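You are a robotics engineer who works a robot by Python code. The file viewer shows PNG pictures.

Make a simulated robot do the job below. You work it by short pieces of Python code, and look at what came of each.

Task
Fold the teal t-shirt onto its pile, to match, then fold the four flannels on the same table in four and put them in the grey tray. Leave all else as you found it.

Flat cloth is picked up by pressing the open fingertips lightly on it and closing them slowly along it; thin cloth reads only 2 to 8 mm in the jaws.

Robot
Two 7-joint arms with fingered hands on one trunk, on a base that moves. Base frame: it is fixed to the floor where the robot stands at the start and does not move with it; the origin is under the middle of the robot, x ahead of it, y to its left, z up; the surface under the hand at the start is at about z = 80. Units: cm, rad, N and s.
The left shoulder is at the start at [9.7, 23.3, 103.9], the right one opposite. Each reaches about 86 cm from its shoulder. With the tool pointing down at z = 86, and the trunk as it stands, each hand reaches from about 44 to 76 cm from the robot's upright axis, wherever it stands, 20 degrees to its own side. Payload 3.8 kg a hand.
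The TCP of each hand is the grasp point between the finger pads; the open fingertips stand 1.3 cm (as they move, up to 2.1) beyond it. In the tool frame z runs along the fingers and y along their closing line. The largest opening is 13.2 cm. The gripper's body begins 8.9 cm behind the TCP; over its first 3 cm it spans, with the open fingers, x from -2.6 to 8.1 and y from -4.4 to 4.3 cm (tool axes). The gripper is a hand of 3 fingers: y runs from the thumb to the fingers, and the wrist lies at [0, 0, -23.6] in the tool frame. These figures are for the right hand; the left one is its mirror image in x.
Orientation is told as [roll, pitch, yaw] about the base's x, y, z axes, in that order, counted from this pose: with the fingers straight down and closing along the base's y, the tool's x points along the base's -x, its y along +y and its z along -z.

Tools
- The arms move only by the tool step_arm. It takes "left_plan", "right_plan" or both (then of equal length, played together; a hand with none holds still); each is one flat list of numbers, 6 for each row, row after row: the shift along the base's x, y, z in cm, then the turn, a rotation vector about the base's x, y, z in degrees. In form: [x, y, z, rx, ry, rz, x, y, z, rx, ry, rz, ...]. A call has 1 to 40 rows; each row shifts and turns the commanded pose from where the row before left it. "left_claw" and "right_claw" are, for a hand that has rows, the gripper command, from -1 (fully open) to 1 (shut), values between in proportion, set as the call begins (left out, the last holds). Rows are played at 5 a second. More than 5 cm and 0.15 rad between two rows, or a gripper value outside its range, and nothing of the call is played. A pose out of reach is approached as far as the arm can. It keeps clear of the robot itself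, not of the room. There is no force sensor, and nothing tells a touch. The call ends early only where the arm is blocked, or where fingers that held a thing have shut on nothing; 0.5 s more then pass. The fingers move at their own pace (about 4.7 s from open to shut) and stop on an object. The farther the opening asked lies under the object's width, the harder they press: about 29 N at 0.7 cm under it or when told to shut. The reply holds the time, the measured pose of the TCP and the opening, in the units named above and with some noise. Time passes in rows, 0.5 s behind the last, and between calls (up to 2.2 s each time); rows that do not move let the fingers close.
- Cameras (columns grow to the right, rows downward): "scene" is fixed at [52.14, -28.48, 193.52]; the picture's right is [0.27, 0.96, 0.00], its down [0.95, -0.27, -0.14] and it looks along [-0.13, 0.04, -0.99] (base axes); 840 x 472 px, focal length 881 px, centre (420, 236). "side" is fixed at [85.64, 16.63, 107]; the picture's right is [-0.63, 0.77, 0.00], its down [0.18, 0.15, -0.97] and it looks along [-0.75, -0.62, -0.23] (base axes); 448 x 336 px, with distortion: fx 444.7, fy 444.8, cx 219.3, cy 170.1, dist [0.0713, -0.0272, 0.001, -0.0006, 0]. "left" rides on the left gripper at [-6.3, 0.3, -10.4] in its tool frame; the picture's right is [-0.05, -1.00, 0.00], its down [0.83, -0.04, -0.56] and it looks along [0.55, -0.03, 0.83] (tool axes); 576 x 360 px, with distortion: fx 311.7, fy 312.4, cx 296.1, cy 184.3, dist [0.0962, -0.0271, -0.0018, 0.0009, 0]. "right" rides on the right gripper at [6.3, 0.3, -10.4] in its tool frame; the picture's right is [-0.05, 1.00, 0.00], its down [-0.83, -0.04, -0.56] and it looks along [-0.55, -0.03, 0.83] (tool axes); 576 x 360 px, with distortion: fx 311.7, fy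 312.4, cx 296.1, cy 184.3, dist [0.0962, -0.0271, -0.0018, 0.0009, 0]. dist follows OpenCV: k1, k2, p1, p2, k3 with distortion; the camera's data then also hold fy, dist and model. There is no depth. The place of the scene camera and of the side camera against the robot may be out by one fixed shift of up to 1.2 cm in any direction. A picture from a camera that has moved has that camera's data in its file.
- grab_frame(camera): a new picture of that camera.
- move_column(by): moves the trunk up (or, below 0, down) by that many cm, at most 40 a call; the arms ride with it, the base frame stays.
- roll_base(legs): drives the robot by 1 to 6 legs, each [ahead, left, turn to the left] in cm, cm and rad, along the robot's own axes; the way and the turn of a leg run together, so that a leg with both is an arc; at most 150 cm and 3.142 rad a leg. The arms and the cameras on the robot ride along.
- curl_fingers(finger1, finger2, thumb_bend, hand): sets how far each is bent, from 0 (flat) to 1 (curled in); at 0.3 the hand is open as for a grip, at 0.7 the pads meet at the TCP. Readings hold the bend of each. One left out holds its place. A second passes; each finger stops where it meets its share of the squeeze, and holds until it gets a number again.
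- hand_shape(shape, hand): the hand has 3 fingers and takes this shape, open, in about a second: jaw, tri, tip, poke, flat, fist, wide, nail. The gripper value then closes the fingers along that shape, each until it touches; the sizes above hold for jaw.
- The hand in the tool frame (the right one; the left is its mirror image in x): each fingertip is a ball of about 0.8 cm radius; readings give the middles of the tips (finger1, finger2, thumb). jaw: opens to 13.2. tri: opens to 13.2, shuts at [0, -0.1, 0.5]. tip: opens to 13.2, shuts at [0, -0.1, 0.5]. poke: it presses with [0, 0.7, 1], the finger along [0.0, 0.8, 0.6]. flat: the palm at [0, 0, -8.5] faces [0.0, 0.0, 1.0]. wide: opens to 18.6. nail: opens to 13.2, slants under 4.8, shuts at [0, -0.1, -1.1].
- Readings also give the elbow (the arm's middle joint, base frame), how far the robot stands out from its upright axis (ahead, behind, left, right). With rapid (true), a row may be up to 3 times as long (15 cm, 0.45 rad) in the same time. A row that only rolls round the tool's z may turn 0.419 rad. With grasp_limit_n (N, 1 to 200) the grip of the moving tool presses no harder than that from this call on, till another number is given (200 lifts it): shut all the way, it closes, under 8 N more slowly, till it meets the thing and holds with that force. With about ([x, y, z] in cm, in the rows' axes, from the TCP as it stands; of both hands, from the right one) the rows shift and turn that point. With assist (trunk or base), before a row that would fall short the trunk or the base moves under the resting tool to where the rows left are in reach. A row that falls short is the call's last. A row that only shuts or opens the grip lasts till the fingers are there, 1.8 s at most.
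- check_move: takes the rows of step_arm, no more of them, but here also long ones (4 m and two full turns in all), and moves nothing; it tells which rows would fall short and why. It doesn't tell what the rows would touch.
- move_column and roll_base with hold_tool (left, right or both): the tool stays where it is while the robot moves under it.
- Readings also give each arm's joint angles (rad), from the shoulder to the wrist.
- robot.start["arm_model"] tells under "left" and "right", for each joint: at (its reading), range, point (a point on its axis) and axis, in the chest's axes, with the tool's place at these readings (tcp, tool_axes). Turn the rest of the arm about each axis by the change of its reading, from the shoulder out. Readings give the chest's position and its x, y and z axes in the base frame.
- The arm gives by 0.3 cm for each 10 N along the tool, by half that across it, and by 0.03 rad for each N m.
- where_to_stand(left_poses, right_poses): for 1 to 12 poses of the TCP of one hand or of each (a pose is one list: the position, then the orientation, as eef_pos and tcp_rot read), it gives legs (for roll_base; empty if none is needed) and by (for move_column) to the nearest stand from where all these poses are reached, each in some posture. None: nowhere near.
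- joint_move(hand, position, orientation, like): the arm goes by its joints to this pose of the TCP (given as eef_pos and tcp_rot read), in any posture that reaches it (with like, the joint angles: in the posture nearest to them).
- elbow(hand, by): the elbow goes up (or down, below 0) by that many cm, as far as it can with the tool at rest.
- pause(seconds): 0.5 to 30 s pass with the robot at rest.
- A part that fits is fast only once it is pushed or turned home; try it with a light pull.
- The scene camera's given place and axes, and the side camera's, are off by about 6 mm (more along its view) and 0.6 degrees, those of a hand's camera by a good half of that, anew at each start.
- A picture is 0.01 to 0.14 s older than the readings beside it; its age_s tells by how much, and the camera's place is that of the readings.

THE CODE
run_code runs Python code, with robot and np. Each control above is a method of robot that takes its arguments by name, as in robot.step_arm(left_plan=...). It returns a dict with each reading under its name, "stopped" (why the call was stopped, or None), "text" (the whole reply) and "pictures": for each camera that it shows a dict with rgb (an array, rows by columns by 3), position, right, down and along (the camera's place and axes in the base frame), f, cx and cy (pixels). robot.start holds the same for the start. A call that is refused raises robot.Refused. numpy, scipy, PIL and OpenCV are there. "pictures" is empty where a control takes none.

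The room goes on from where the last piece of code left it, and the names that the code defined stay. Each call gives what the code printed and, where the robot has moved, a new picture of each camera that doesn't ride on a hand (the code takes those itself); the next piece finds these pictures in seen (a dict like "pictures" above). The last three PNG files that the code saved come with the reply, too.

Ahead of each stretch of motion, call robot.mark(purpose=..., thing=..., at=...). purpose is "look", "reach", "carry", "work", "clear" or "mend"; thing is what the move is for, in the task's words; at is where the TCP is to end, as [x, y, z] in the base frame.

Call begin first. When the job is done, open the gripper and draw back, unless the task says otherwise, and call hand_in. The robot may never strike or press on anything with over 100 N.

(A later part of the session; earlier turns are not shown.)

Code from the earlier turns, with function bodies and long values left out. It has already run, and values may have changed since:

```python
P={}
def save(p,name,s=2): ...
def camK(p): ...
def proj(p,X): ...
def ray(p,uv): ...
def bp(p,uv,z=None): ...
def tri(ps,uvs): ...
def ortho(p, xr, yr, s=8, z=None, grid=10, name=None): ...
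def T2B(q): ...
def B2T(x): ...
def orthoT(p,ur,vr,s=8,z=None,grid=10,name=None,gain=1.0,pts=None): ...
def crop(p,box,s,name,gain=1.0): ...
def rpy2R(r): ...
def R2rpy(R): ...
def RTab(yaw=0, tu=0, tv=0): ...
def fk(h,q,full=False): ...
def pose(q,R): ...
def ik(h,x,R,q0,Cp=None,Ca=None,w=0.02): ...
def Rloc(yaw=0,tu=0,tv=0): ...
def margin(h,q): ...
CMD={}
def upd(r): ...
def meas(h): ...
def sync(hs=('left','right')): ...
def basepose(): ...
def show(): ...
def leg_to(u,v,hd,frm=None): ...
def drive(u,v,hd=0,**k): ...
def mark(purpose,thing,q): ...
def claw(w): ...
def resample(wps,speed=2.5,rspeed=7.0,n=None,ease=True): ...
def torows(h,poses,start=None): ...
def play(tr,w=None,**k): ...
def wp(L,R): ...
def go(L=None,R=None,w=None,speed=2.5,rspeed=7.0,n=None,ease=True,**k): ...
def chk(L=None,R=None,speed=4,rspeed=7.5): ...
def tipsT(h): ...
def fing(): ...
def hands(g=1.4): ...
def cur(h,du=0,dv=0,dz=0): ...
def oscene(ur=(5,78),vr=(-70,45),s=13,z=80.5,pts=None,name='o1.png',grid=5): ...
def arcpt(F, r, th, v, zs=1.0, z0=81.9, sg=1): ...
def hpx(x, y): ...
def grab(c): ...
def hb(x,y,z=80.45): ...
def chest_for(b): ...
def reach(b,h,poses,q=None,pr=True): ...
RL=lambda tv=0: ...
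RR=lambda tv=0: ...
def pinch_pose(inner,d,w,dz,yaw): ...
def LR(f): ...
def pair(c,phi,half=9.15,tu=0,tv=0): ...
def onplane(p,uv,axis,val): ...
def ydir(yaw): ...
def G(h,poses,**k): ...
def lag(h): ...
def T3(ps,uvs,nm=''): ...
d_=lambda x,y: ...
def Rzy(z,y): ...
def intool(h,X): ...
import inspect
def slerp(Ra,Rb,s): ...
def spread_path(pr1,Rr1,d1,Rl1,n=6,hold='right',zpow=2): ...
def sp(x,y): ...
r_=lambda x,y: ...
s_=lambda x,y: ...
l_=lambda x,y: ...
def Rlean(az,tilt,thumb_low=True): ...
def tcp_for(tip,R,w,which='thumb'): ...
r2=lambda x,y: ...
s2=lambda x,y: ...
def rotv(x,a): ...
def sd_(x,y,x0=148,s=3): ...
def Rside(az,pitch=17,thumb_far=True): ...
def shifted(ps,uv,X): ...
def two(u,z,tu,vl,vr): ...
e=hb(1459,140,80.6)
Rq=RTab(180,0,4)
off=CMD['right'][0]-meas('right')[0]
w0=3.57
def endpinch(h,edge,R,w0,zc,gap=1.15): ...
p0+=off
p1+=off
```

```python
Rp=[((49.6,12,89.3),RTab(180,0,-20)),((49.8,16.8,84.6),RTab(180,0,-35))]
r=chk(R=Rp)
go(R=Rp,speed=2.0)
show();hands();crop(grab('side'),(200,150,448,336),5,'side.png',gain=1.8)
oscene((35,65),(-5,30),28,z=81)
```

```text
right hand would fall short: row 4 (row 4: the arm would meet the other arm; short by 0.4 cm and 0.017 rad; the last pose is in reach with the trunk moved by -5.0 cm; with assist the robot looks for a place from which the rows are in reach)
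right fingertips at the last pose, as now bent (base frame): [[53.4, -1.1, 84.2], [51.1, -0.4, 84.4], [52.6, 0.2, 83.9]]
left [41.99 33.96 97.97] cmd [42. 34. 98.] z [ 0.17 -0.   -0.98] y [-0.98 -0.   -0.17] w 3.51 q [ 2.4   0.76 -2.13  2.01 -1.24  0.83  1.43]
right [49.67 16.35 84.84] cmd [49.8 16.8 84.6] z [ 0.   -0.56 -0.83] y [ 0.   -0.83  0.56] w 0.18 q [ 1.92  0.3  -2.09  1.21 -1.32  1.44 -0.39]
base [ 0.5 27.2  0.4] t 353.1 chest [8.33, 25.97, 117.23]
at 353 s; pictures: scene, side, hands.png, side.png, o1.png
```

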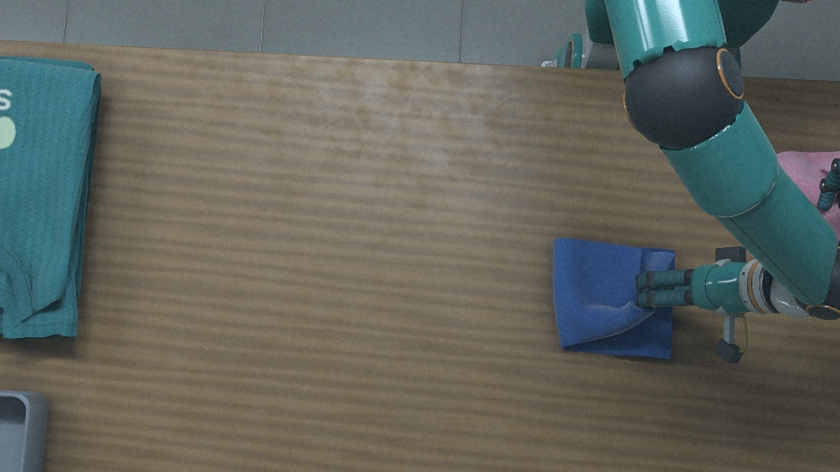

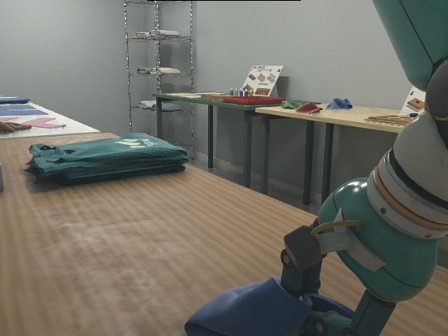

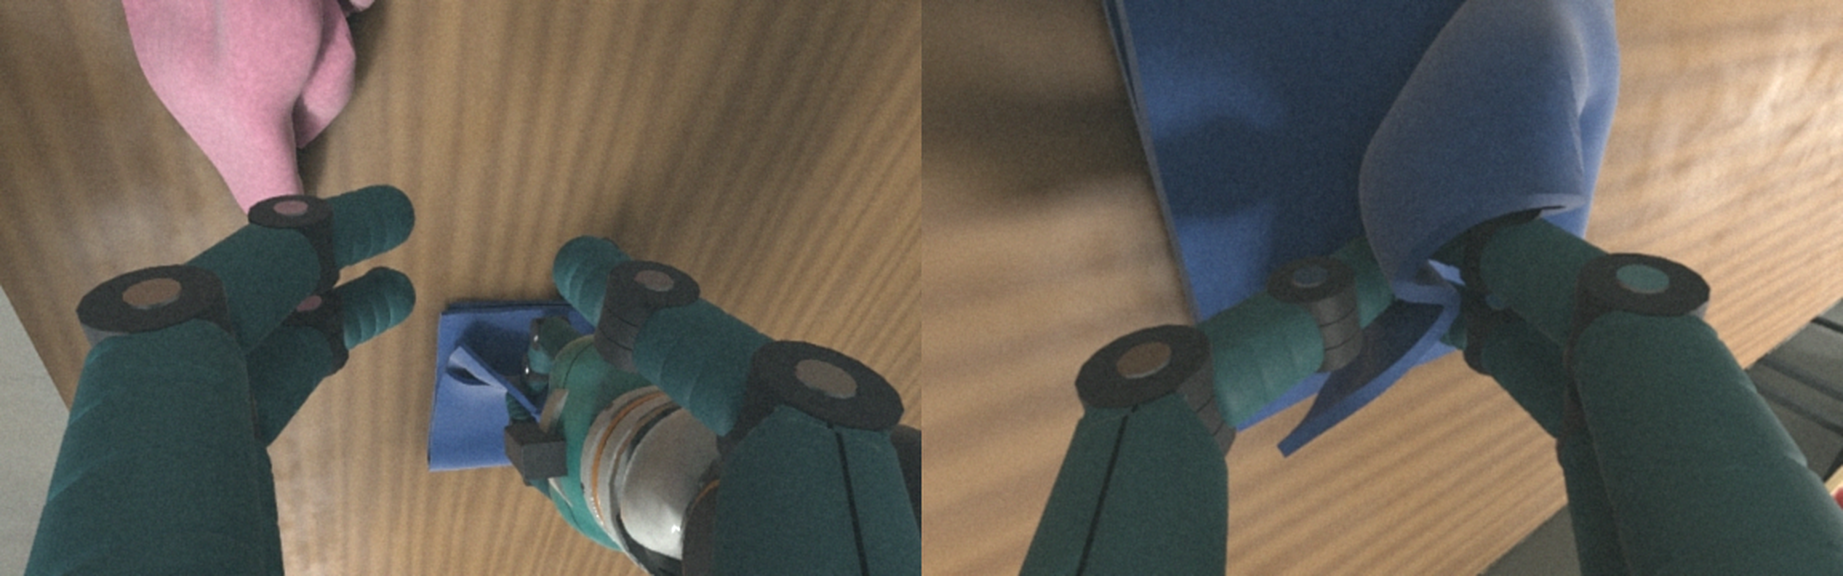

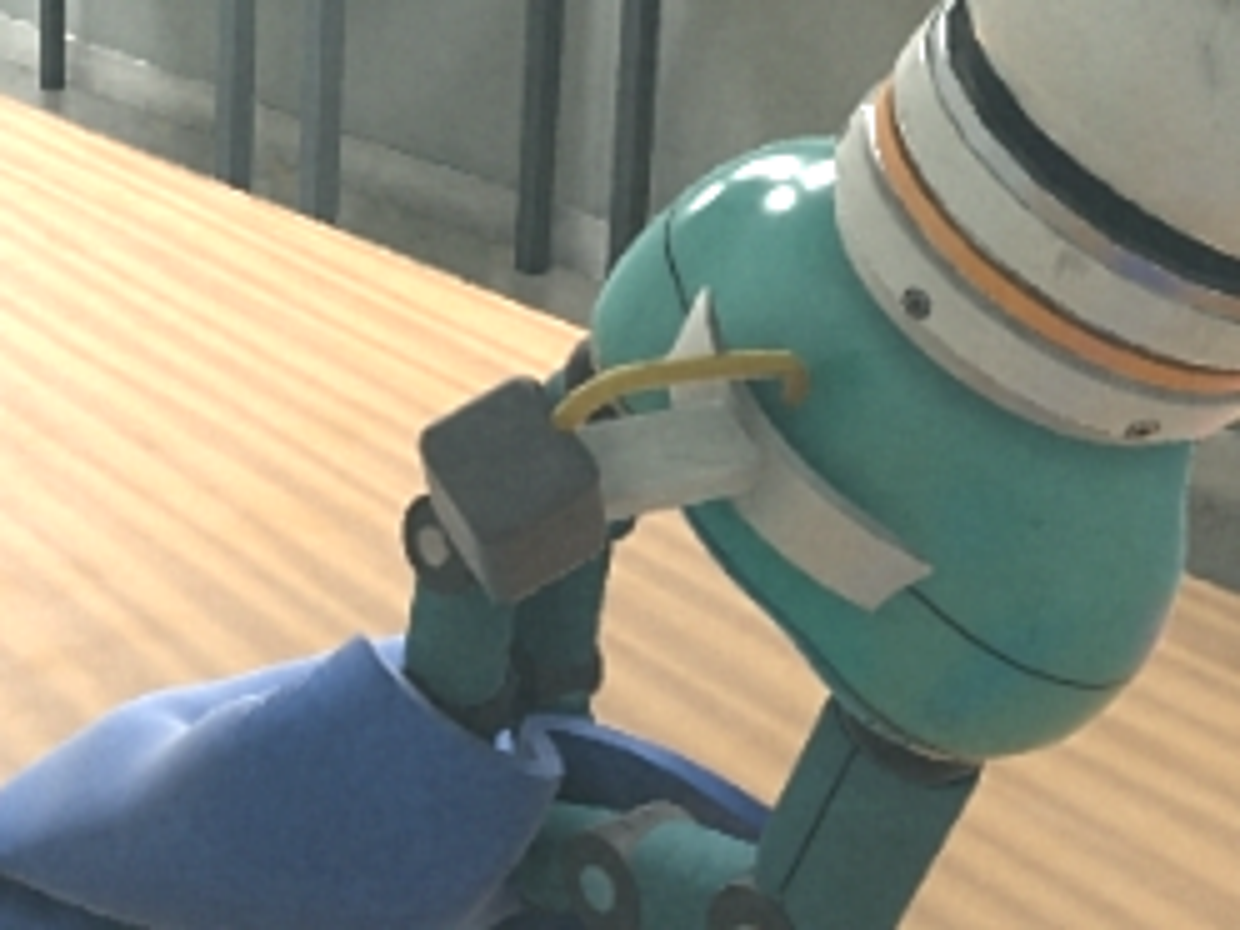

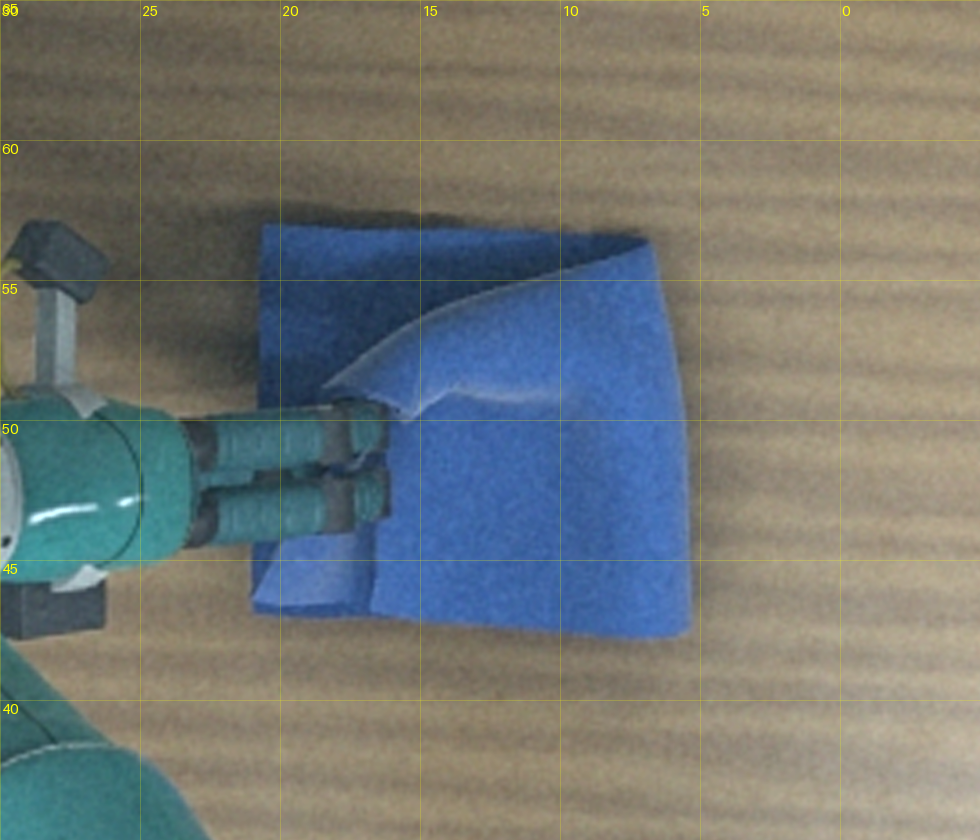

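```python
def gochk(L=None,R=None,**k):
    r=chk(L,R)
    if r['text'].startswith('every row'): return go(L,R,**k)
    print('NOT MOVED');return None
sync(['right'])
mark('clear','blue flannel',(49.8,20,90))
Lp=[cur('left',-1,4,0)];Rp=[cur('right',0.1,0.9,-0.3)]
gochk(Lp,Rp,w={'right':3.0},n=5)
Lp=[cur('left',-1,3,0),cur('left',-2,6,0)];Rp=[cur('right',0,2.2,1.6),(cur('right',0,3.2,6),RTab(180,0,-22))]
gochk(Lp,Rp,speed=2.0)
show();hands();crop(grab('side'),(200,150,448,336),5,'side.png',gain=1.8)
oscene((35,65),(-5,30),28,z=81.5)
```

```text
every row is in reach
left fingertips at the last pose, as now bent (base frame): [[49.1, 24.7, 97.0], [48.4, 22.4, 97.0], [53.5, 22.0, 98.0]]
right fingertips at the last pose, as now bent (base frame): [[53.7, -0.5, 84.3], [51.4, 0.3, 84.4], [52.9, 0.9, 84.1]]
every row is in reach
left fingertips at the last pose, as now bent (base frame): [[49.2, 31.0, 97.0], [48.4, 28.8, 97.0], [53.5, 28.3, 98.0]]
right fingertips at the last pose, as now bent (base frame): [[54.2, 0.8, 90.9], [51.9, 1.6, 90.9], [54.4, 5.4, 89.3]]
left [39.01 43.98 97.97] cmd [39. 44. 98.] z [ 0.17 -0.   -0.98] y [-0.98 -0.   -0.17] w 3.51 q [ 2.35  1.11 -2.17  2.24 -1.44  0.9   1.39]
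right [49.81 20.53 90.57] cmd [49.77 20.45 90.54] z [ 0.   -0.37 -0.93] y [-0.   -0.93  0.37] w 3.0 q [ 2.02  0.4  -1.98  1.3  -1.23  1.38 -0.42]
base [ 0.4 27.3  0.4] t 356.8 chest [8.16, 25.99, 117.37]
at 357 s; pictures: scene, side, hands.png, side.png, o1.png
```

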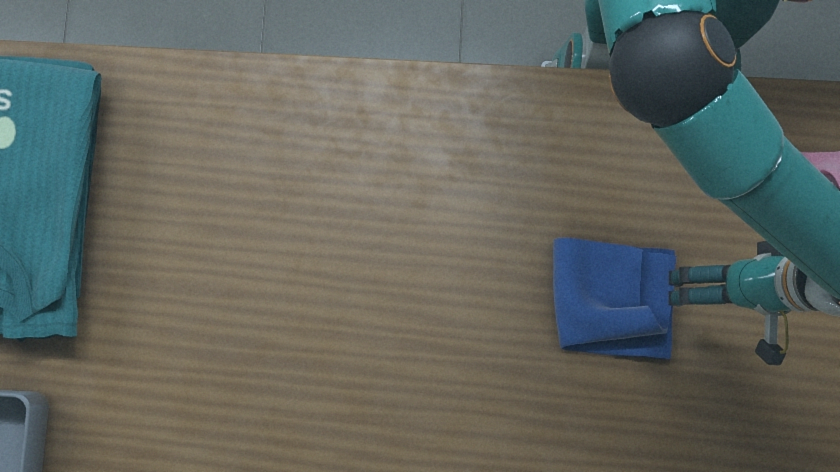

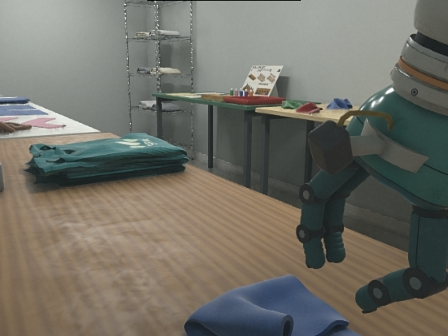

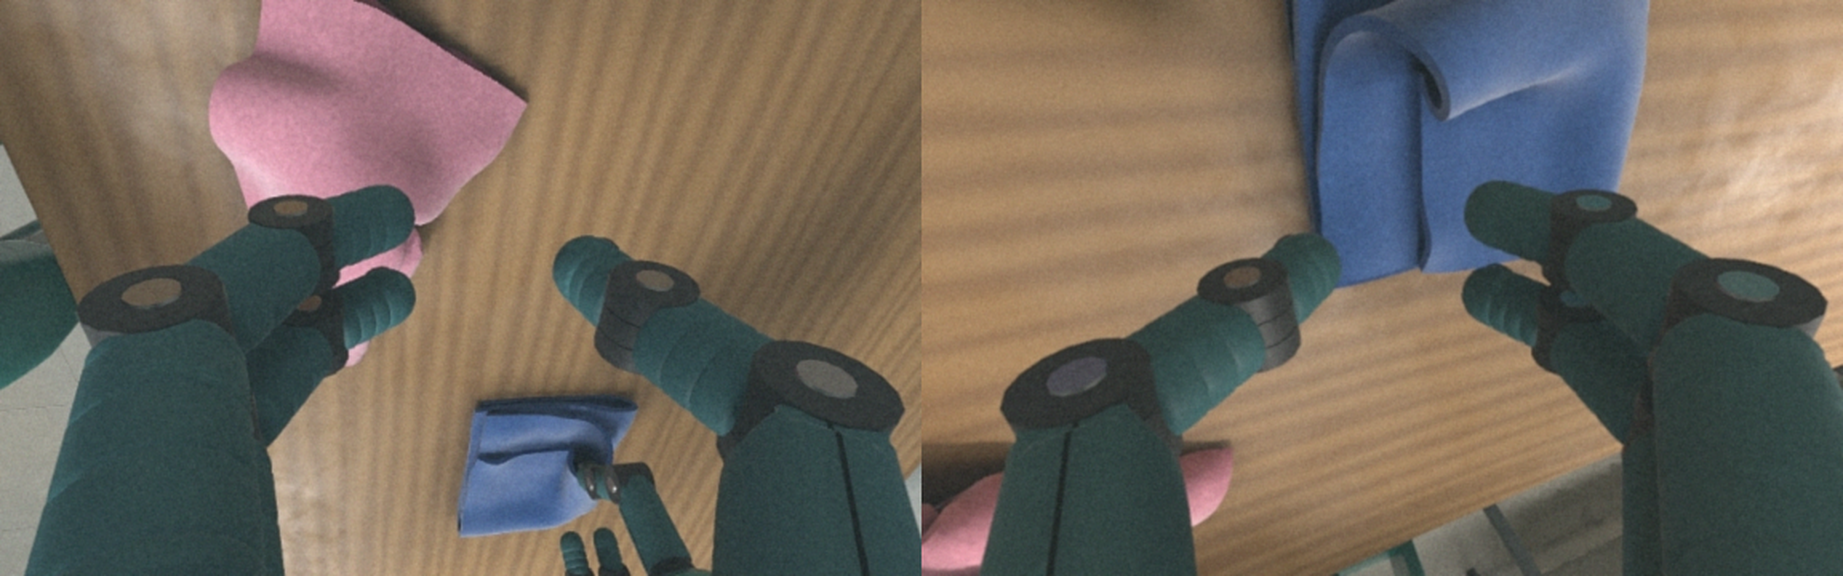

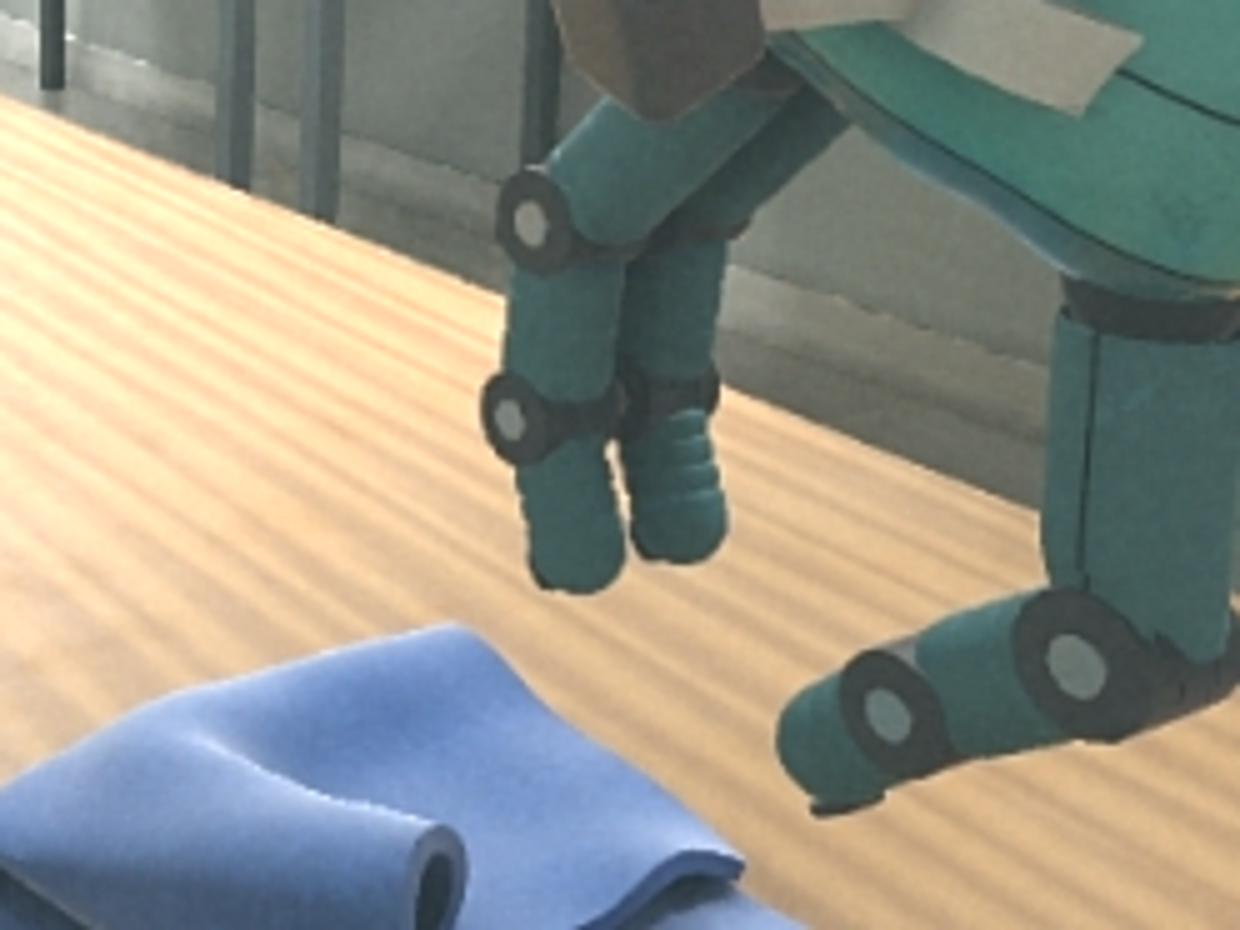

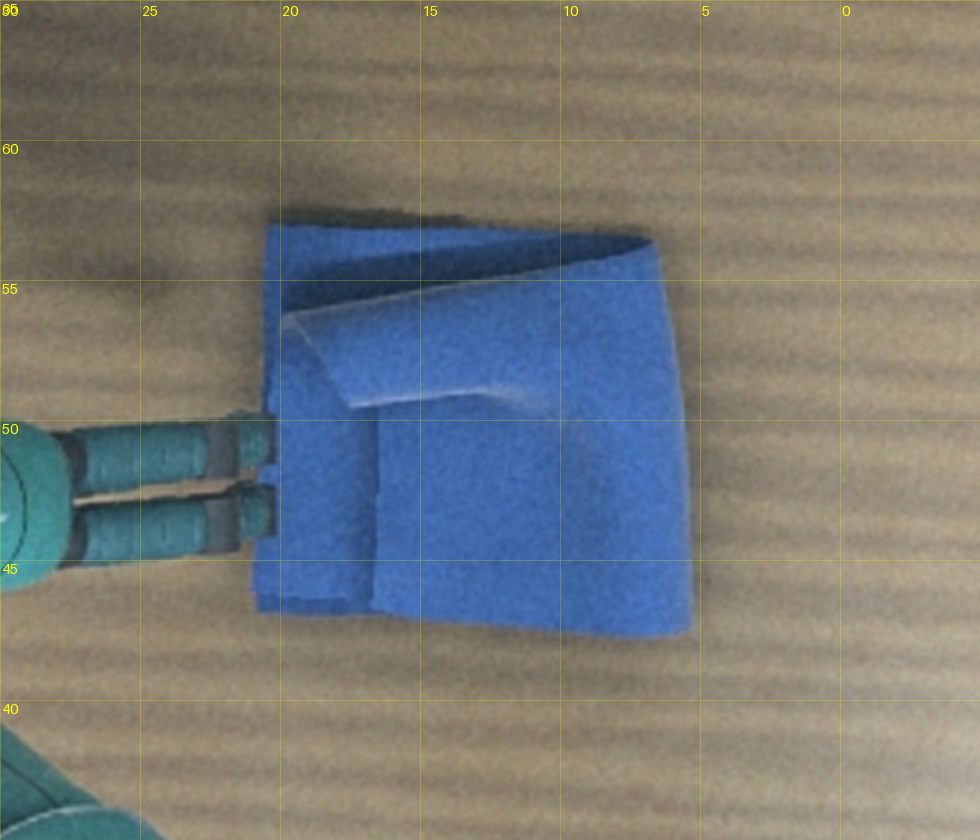

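```python
ps=grab('scene');crop(ps,(540,225,700,370),8,'scene.png',gain=1.5)
Pr,Pl,Ps=P['right'],P['left'],P['side']
s5=lambda x,y:(x/5+200,y/5+150)
T3([Pr,Ps],[hpx(1425,272)[1],s5(742,868)],'outer corner')
T3([Pr,Pl],[hpx(1425,272)[1],hpx(478,457)[1]],'outer corner rl')
T3([Pr,Ps],[hpx(1443,120)[1],s5(440,823)],'curl tip')
T3([Pr,Ps],[hpx(1618,252)[1],s5(455,625)],'fold corner')
crop(Pr,(200,0,480,200),5,'r.png',gain=1.4)
crop(Pl,(270,230,420,350),9,'l.png',gain=1.5)
```

```text
outer corner [43.8 16.  82. ] [0.06 0.06]
outer corner rl [43.7 15.8 81.6] [0.04 0.04]
curl tip [51.9 16.6 85.7] [0.26 0.26]
fold corner [42.   4.9 82.1] [0.3 0.3]
at 357 s; pictures: scene.png, r.png, l.png
```

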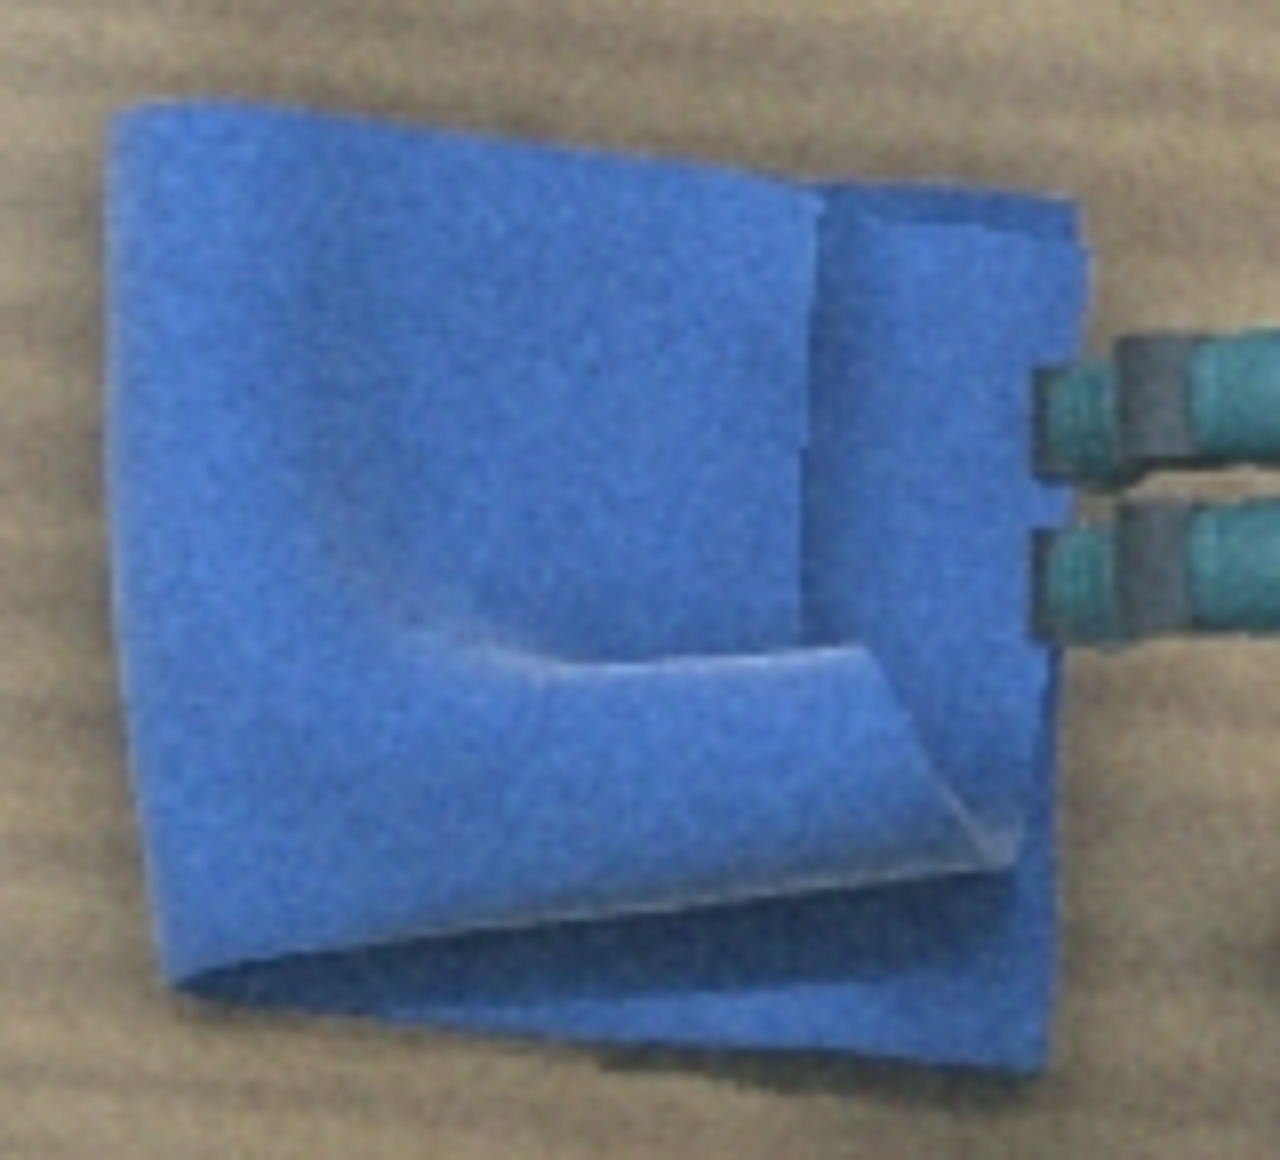

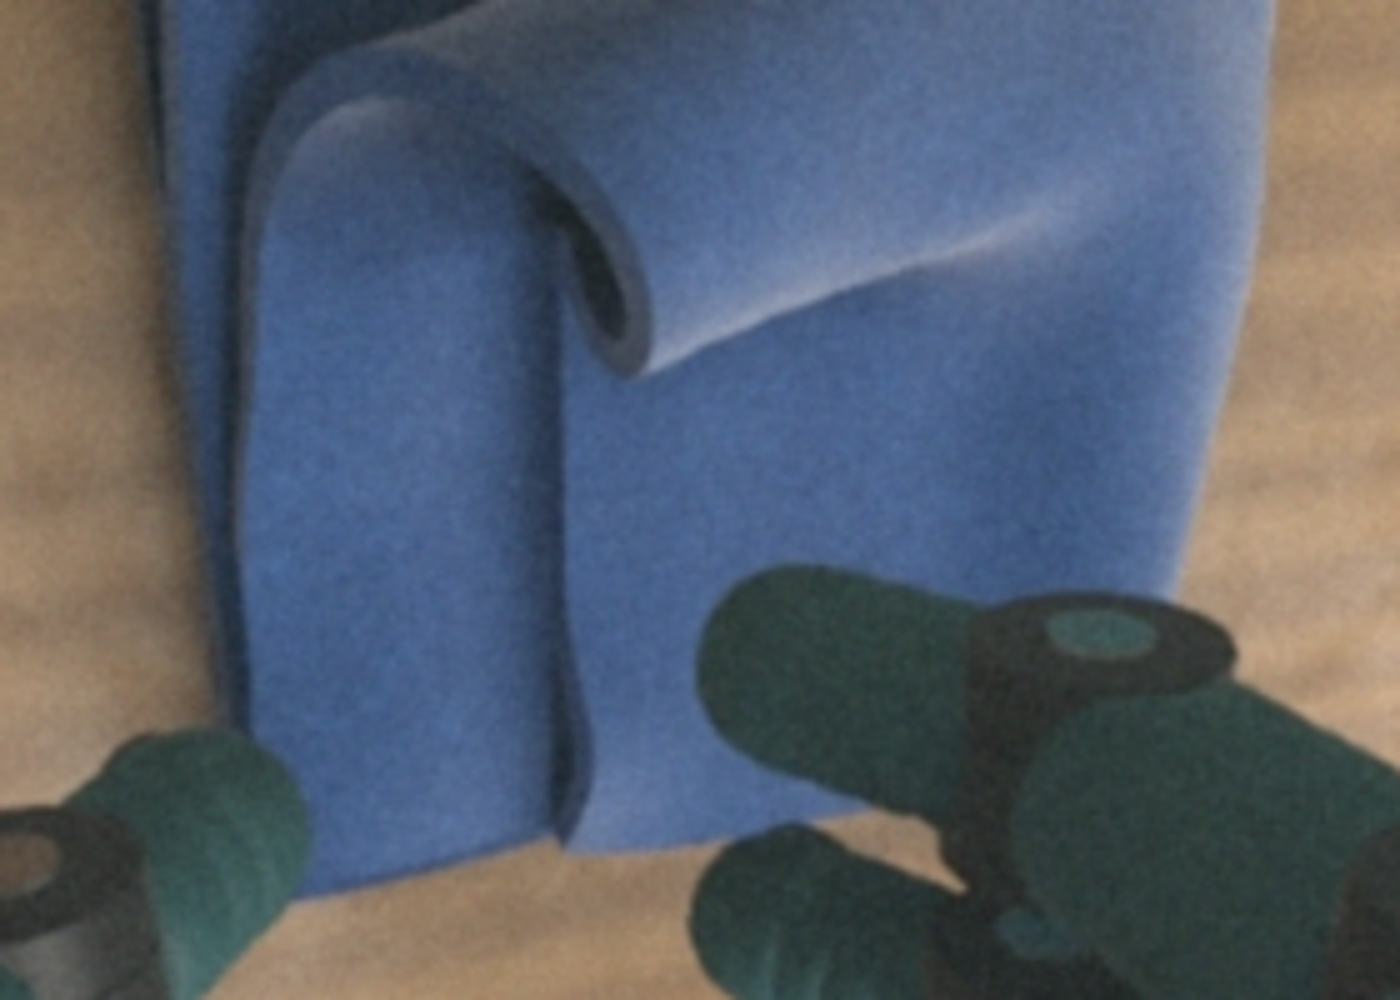

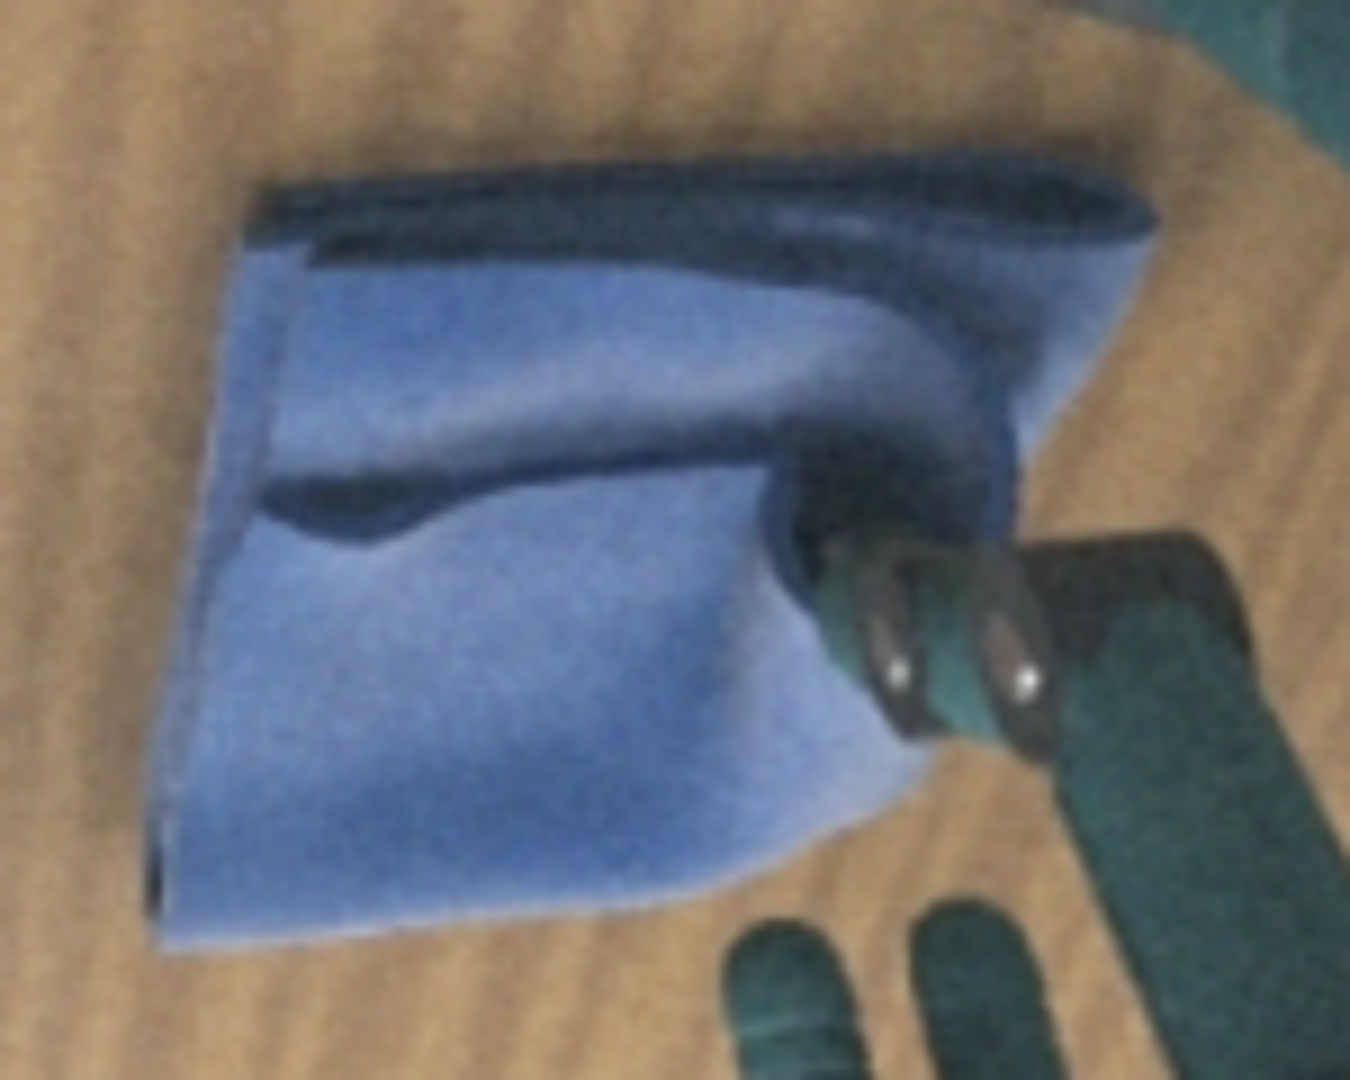

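```python
Rs=RTab(90,4)
mark('work','blue flannel',(47.3,14.6,82.75))
gochk(R=[((48.3,15,89),RTab(130,3,-8)),((47.2,11.2,85.3),Rs),((47.2,11.4,82.8),Rs)],w=0,speed=2.2,rspeed=8)
print(lag('right'),tipsT('right').round(1))
go(R=[(47.3,14.6,82.75)],n=6)
hands();oscene((35,65),(-5,30),28,z=81.5)
```

```text
every row is in reach
right fingertips at the last pose, as now bent (base frame): [[45.9, -4.7, 82.1], [46.7, -2.5, 82.1], [50.7, -5.1, 82.6]]
0.01 [[47.1 10.3 82.5]
 [47.2 12.7 82.4]
 [47.4 11.4 82.7]]
at 362 s; pictures: scene, side, hands.png, o1.png
```

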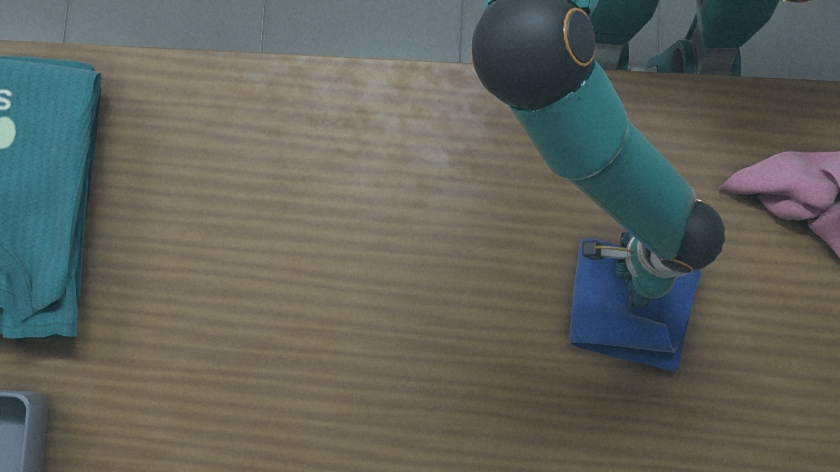

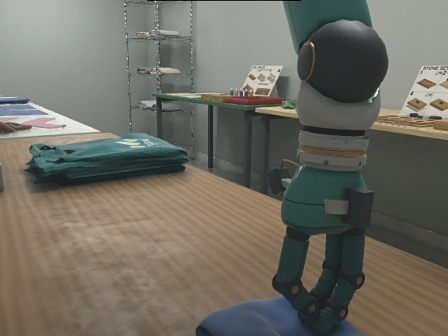

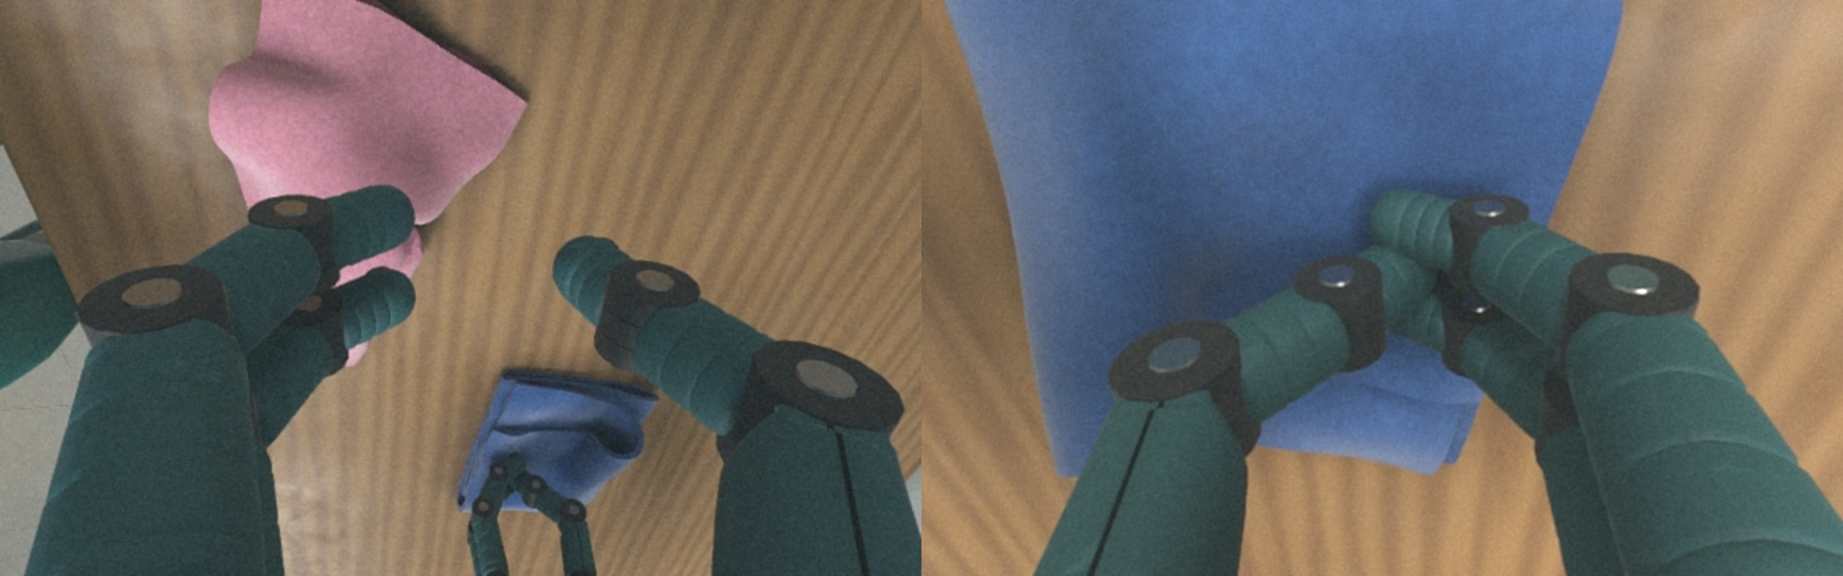

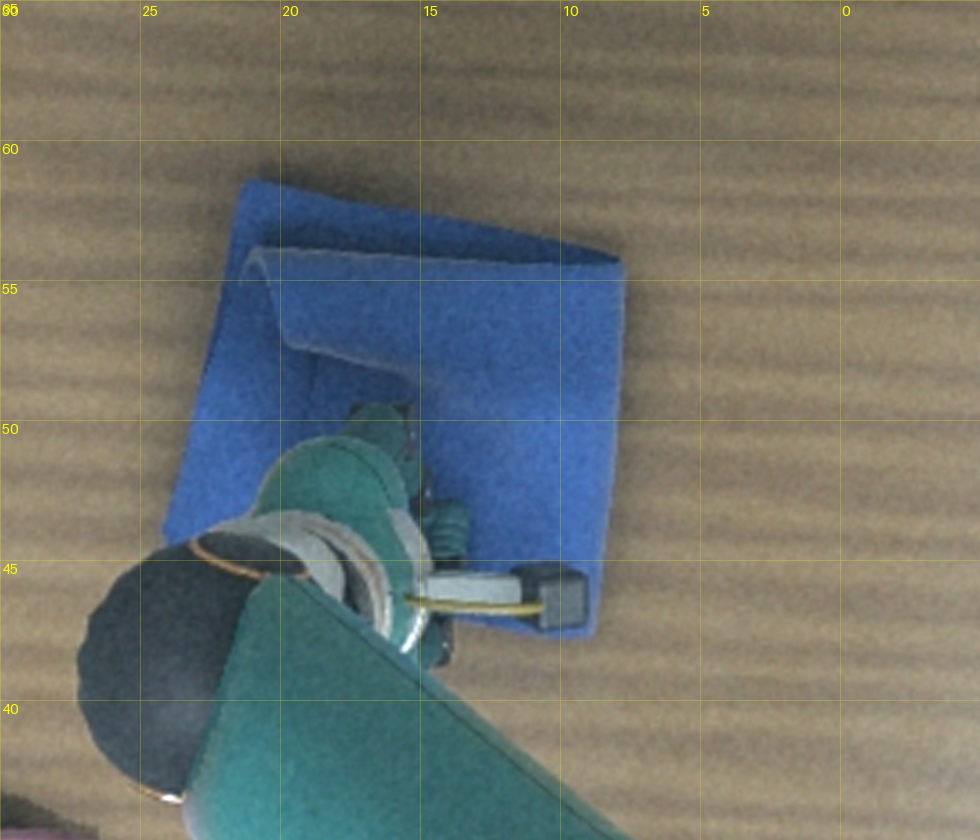

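```python
Rs2=RTab(86,7)
mark('work','blue flannel',(52.4,16.9,82.9))
gochk(R=[(47.7,15.2,83.7),((48.3,16.7,83.6),Rs2),((48.6,17.2,82.45),Rs2)],speed=1.2)
print(lag('right'),tipsT('right').round(1))
yh=-ydir(86);print(yh)
t0=tipsT('right');f0=t0[:2].mean(0);w1=7.2
p1=tcp_for(f0+[0,0,-0.05],Rs2,w1,'fingers');print(p1)
go(R=[p1],w=w1,n=15,ease=False)
print(lag('right'),tipsT('right').round(1))
hands();oscene((35,65),(-5,30),28,z=81.5)
```

```text
every row is in reach
right fingertips at the last pose, as now bent (base frame): [[51.1, -0.3, 82.1], [52.2, 1.8, 82.2], [51.7, 0.7, 82.3]]
0.06 [[48.5 16.  82.3]
 [48.7 18.4 82.3]
 [48.6 17.2 82.6]]
[ 0.99756405 -0.06975647 -0.        ]
[52.93047646 16.89906636 83.2191707 ]
0.05 [[50.4 16.  82.4]
 [50.7 18.3 82.4]
 [55.1 16.8 83.1]]
at 367 s; pictures: scene, side, hands.png, o1.png
```

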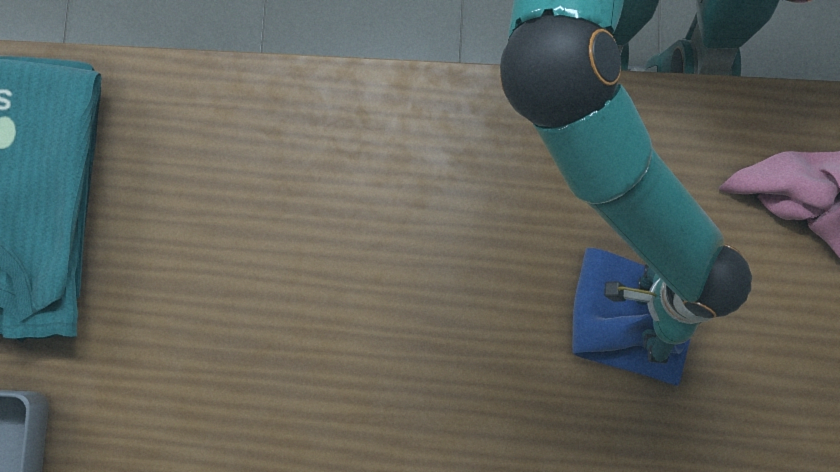

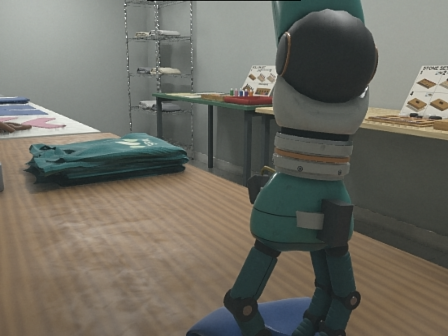

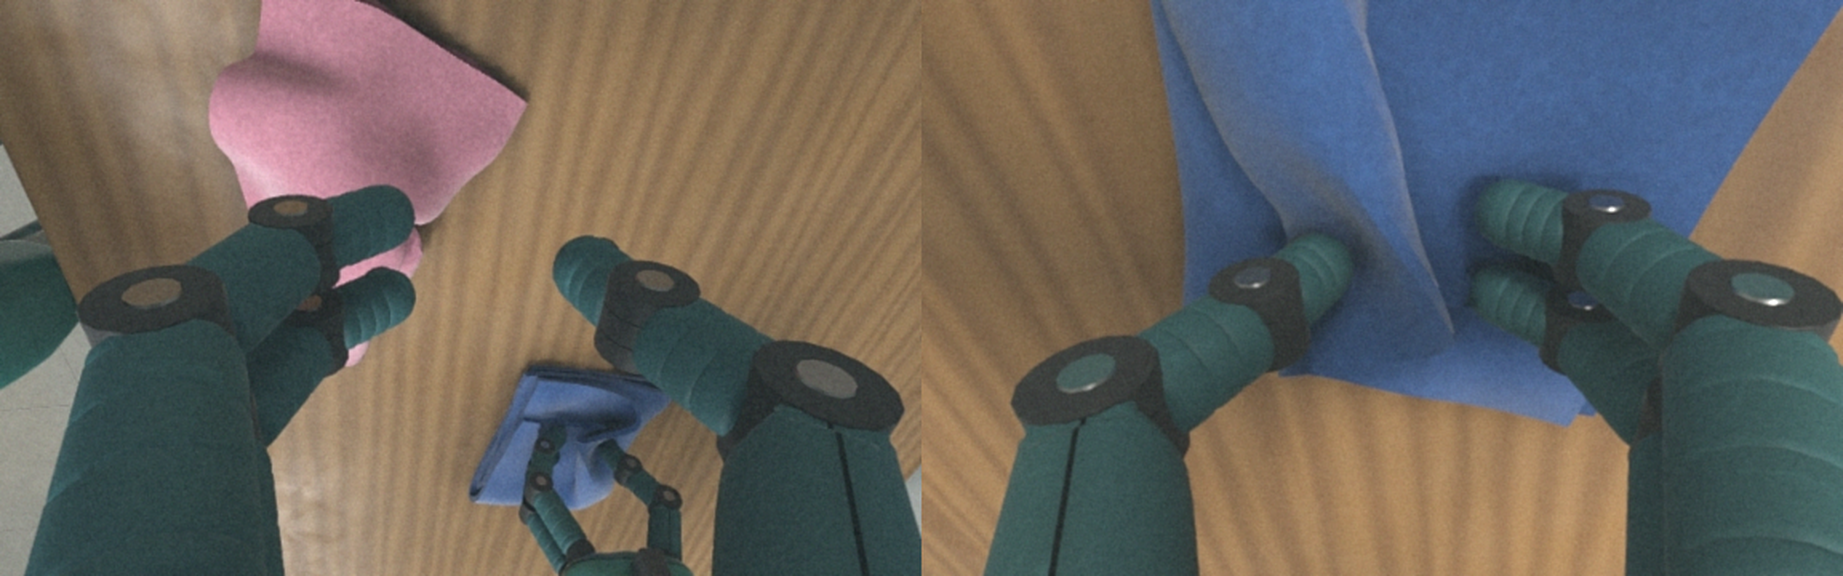

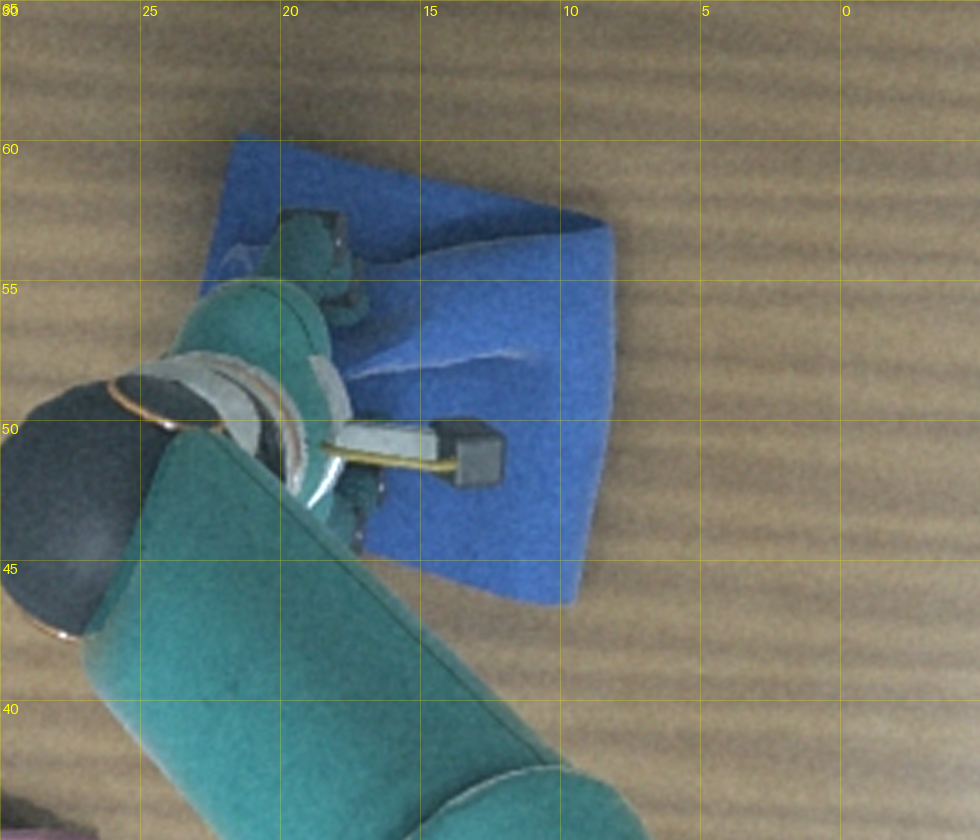

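```python
show();print(tipsT('right').round(1));fing()
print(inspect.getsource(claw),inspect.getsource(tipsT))
crop(grab('right'),(100,0,500,300),3.5,'r.png',gain=1.4)
crop(grab('left'),(280,215,440,335),9,'l.png',gain=1.5)
```

```text
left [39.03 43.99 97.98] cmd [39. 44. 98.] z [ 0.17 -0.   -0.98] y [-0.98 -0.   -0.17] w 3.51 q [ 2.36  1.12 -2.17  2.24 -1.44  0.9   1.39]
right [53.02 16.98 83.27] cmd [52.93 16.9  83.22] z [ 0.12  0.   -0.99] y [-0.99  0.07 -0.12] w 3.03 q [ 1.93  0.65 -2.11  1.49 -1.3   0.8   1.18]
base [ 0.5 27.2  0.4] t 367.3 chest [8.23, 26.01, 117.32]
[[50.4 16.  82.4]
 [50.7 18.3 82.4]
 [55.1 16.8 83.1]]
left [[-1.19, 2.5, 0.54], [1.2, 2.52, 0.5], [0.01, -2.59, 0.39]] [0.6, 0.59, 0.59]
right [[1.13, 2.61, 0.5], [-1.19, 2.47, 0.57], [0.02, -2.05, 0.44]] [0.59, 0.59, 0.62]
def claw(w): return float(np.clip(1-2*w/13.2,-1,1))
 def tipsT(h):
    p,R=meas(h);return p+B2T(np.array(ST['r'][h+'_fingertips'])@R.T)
at 367 s; pictures: r.png, l.png
```

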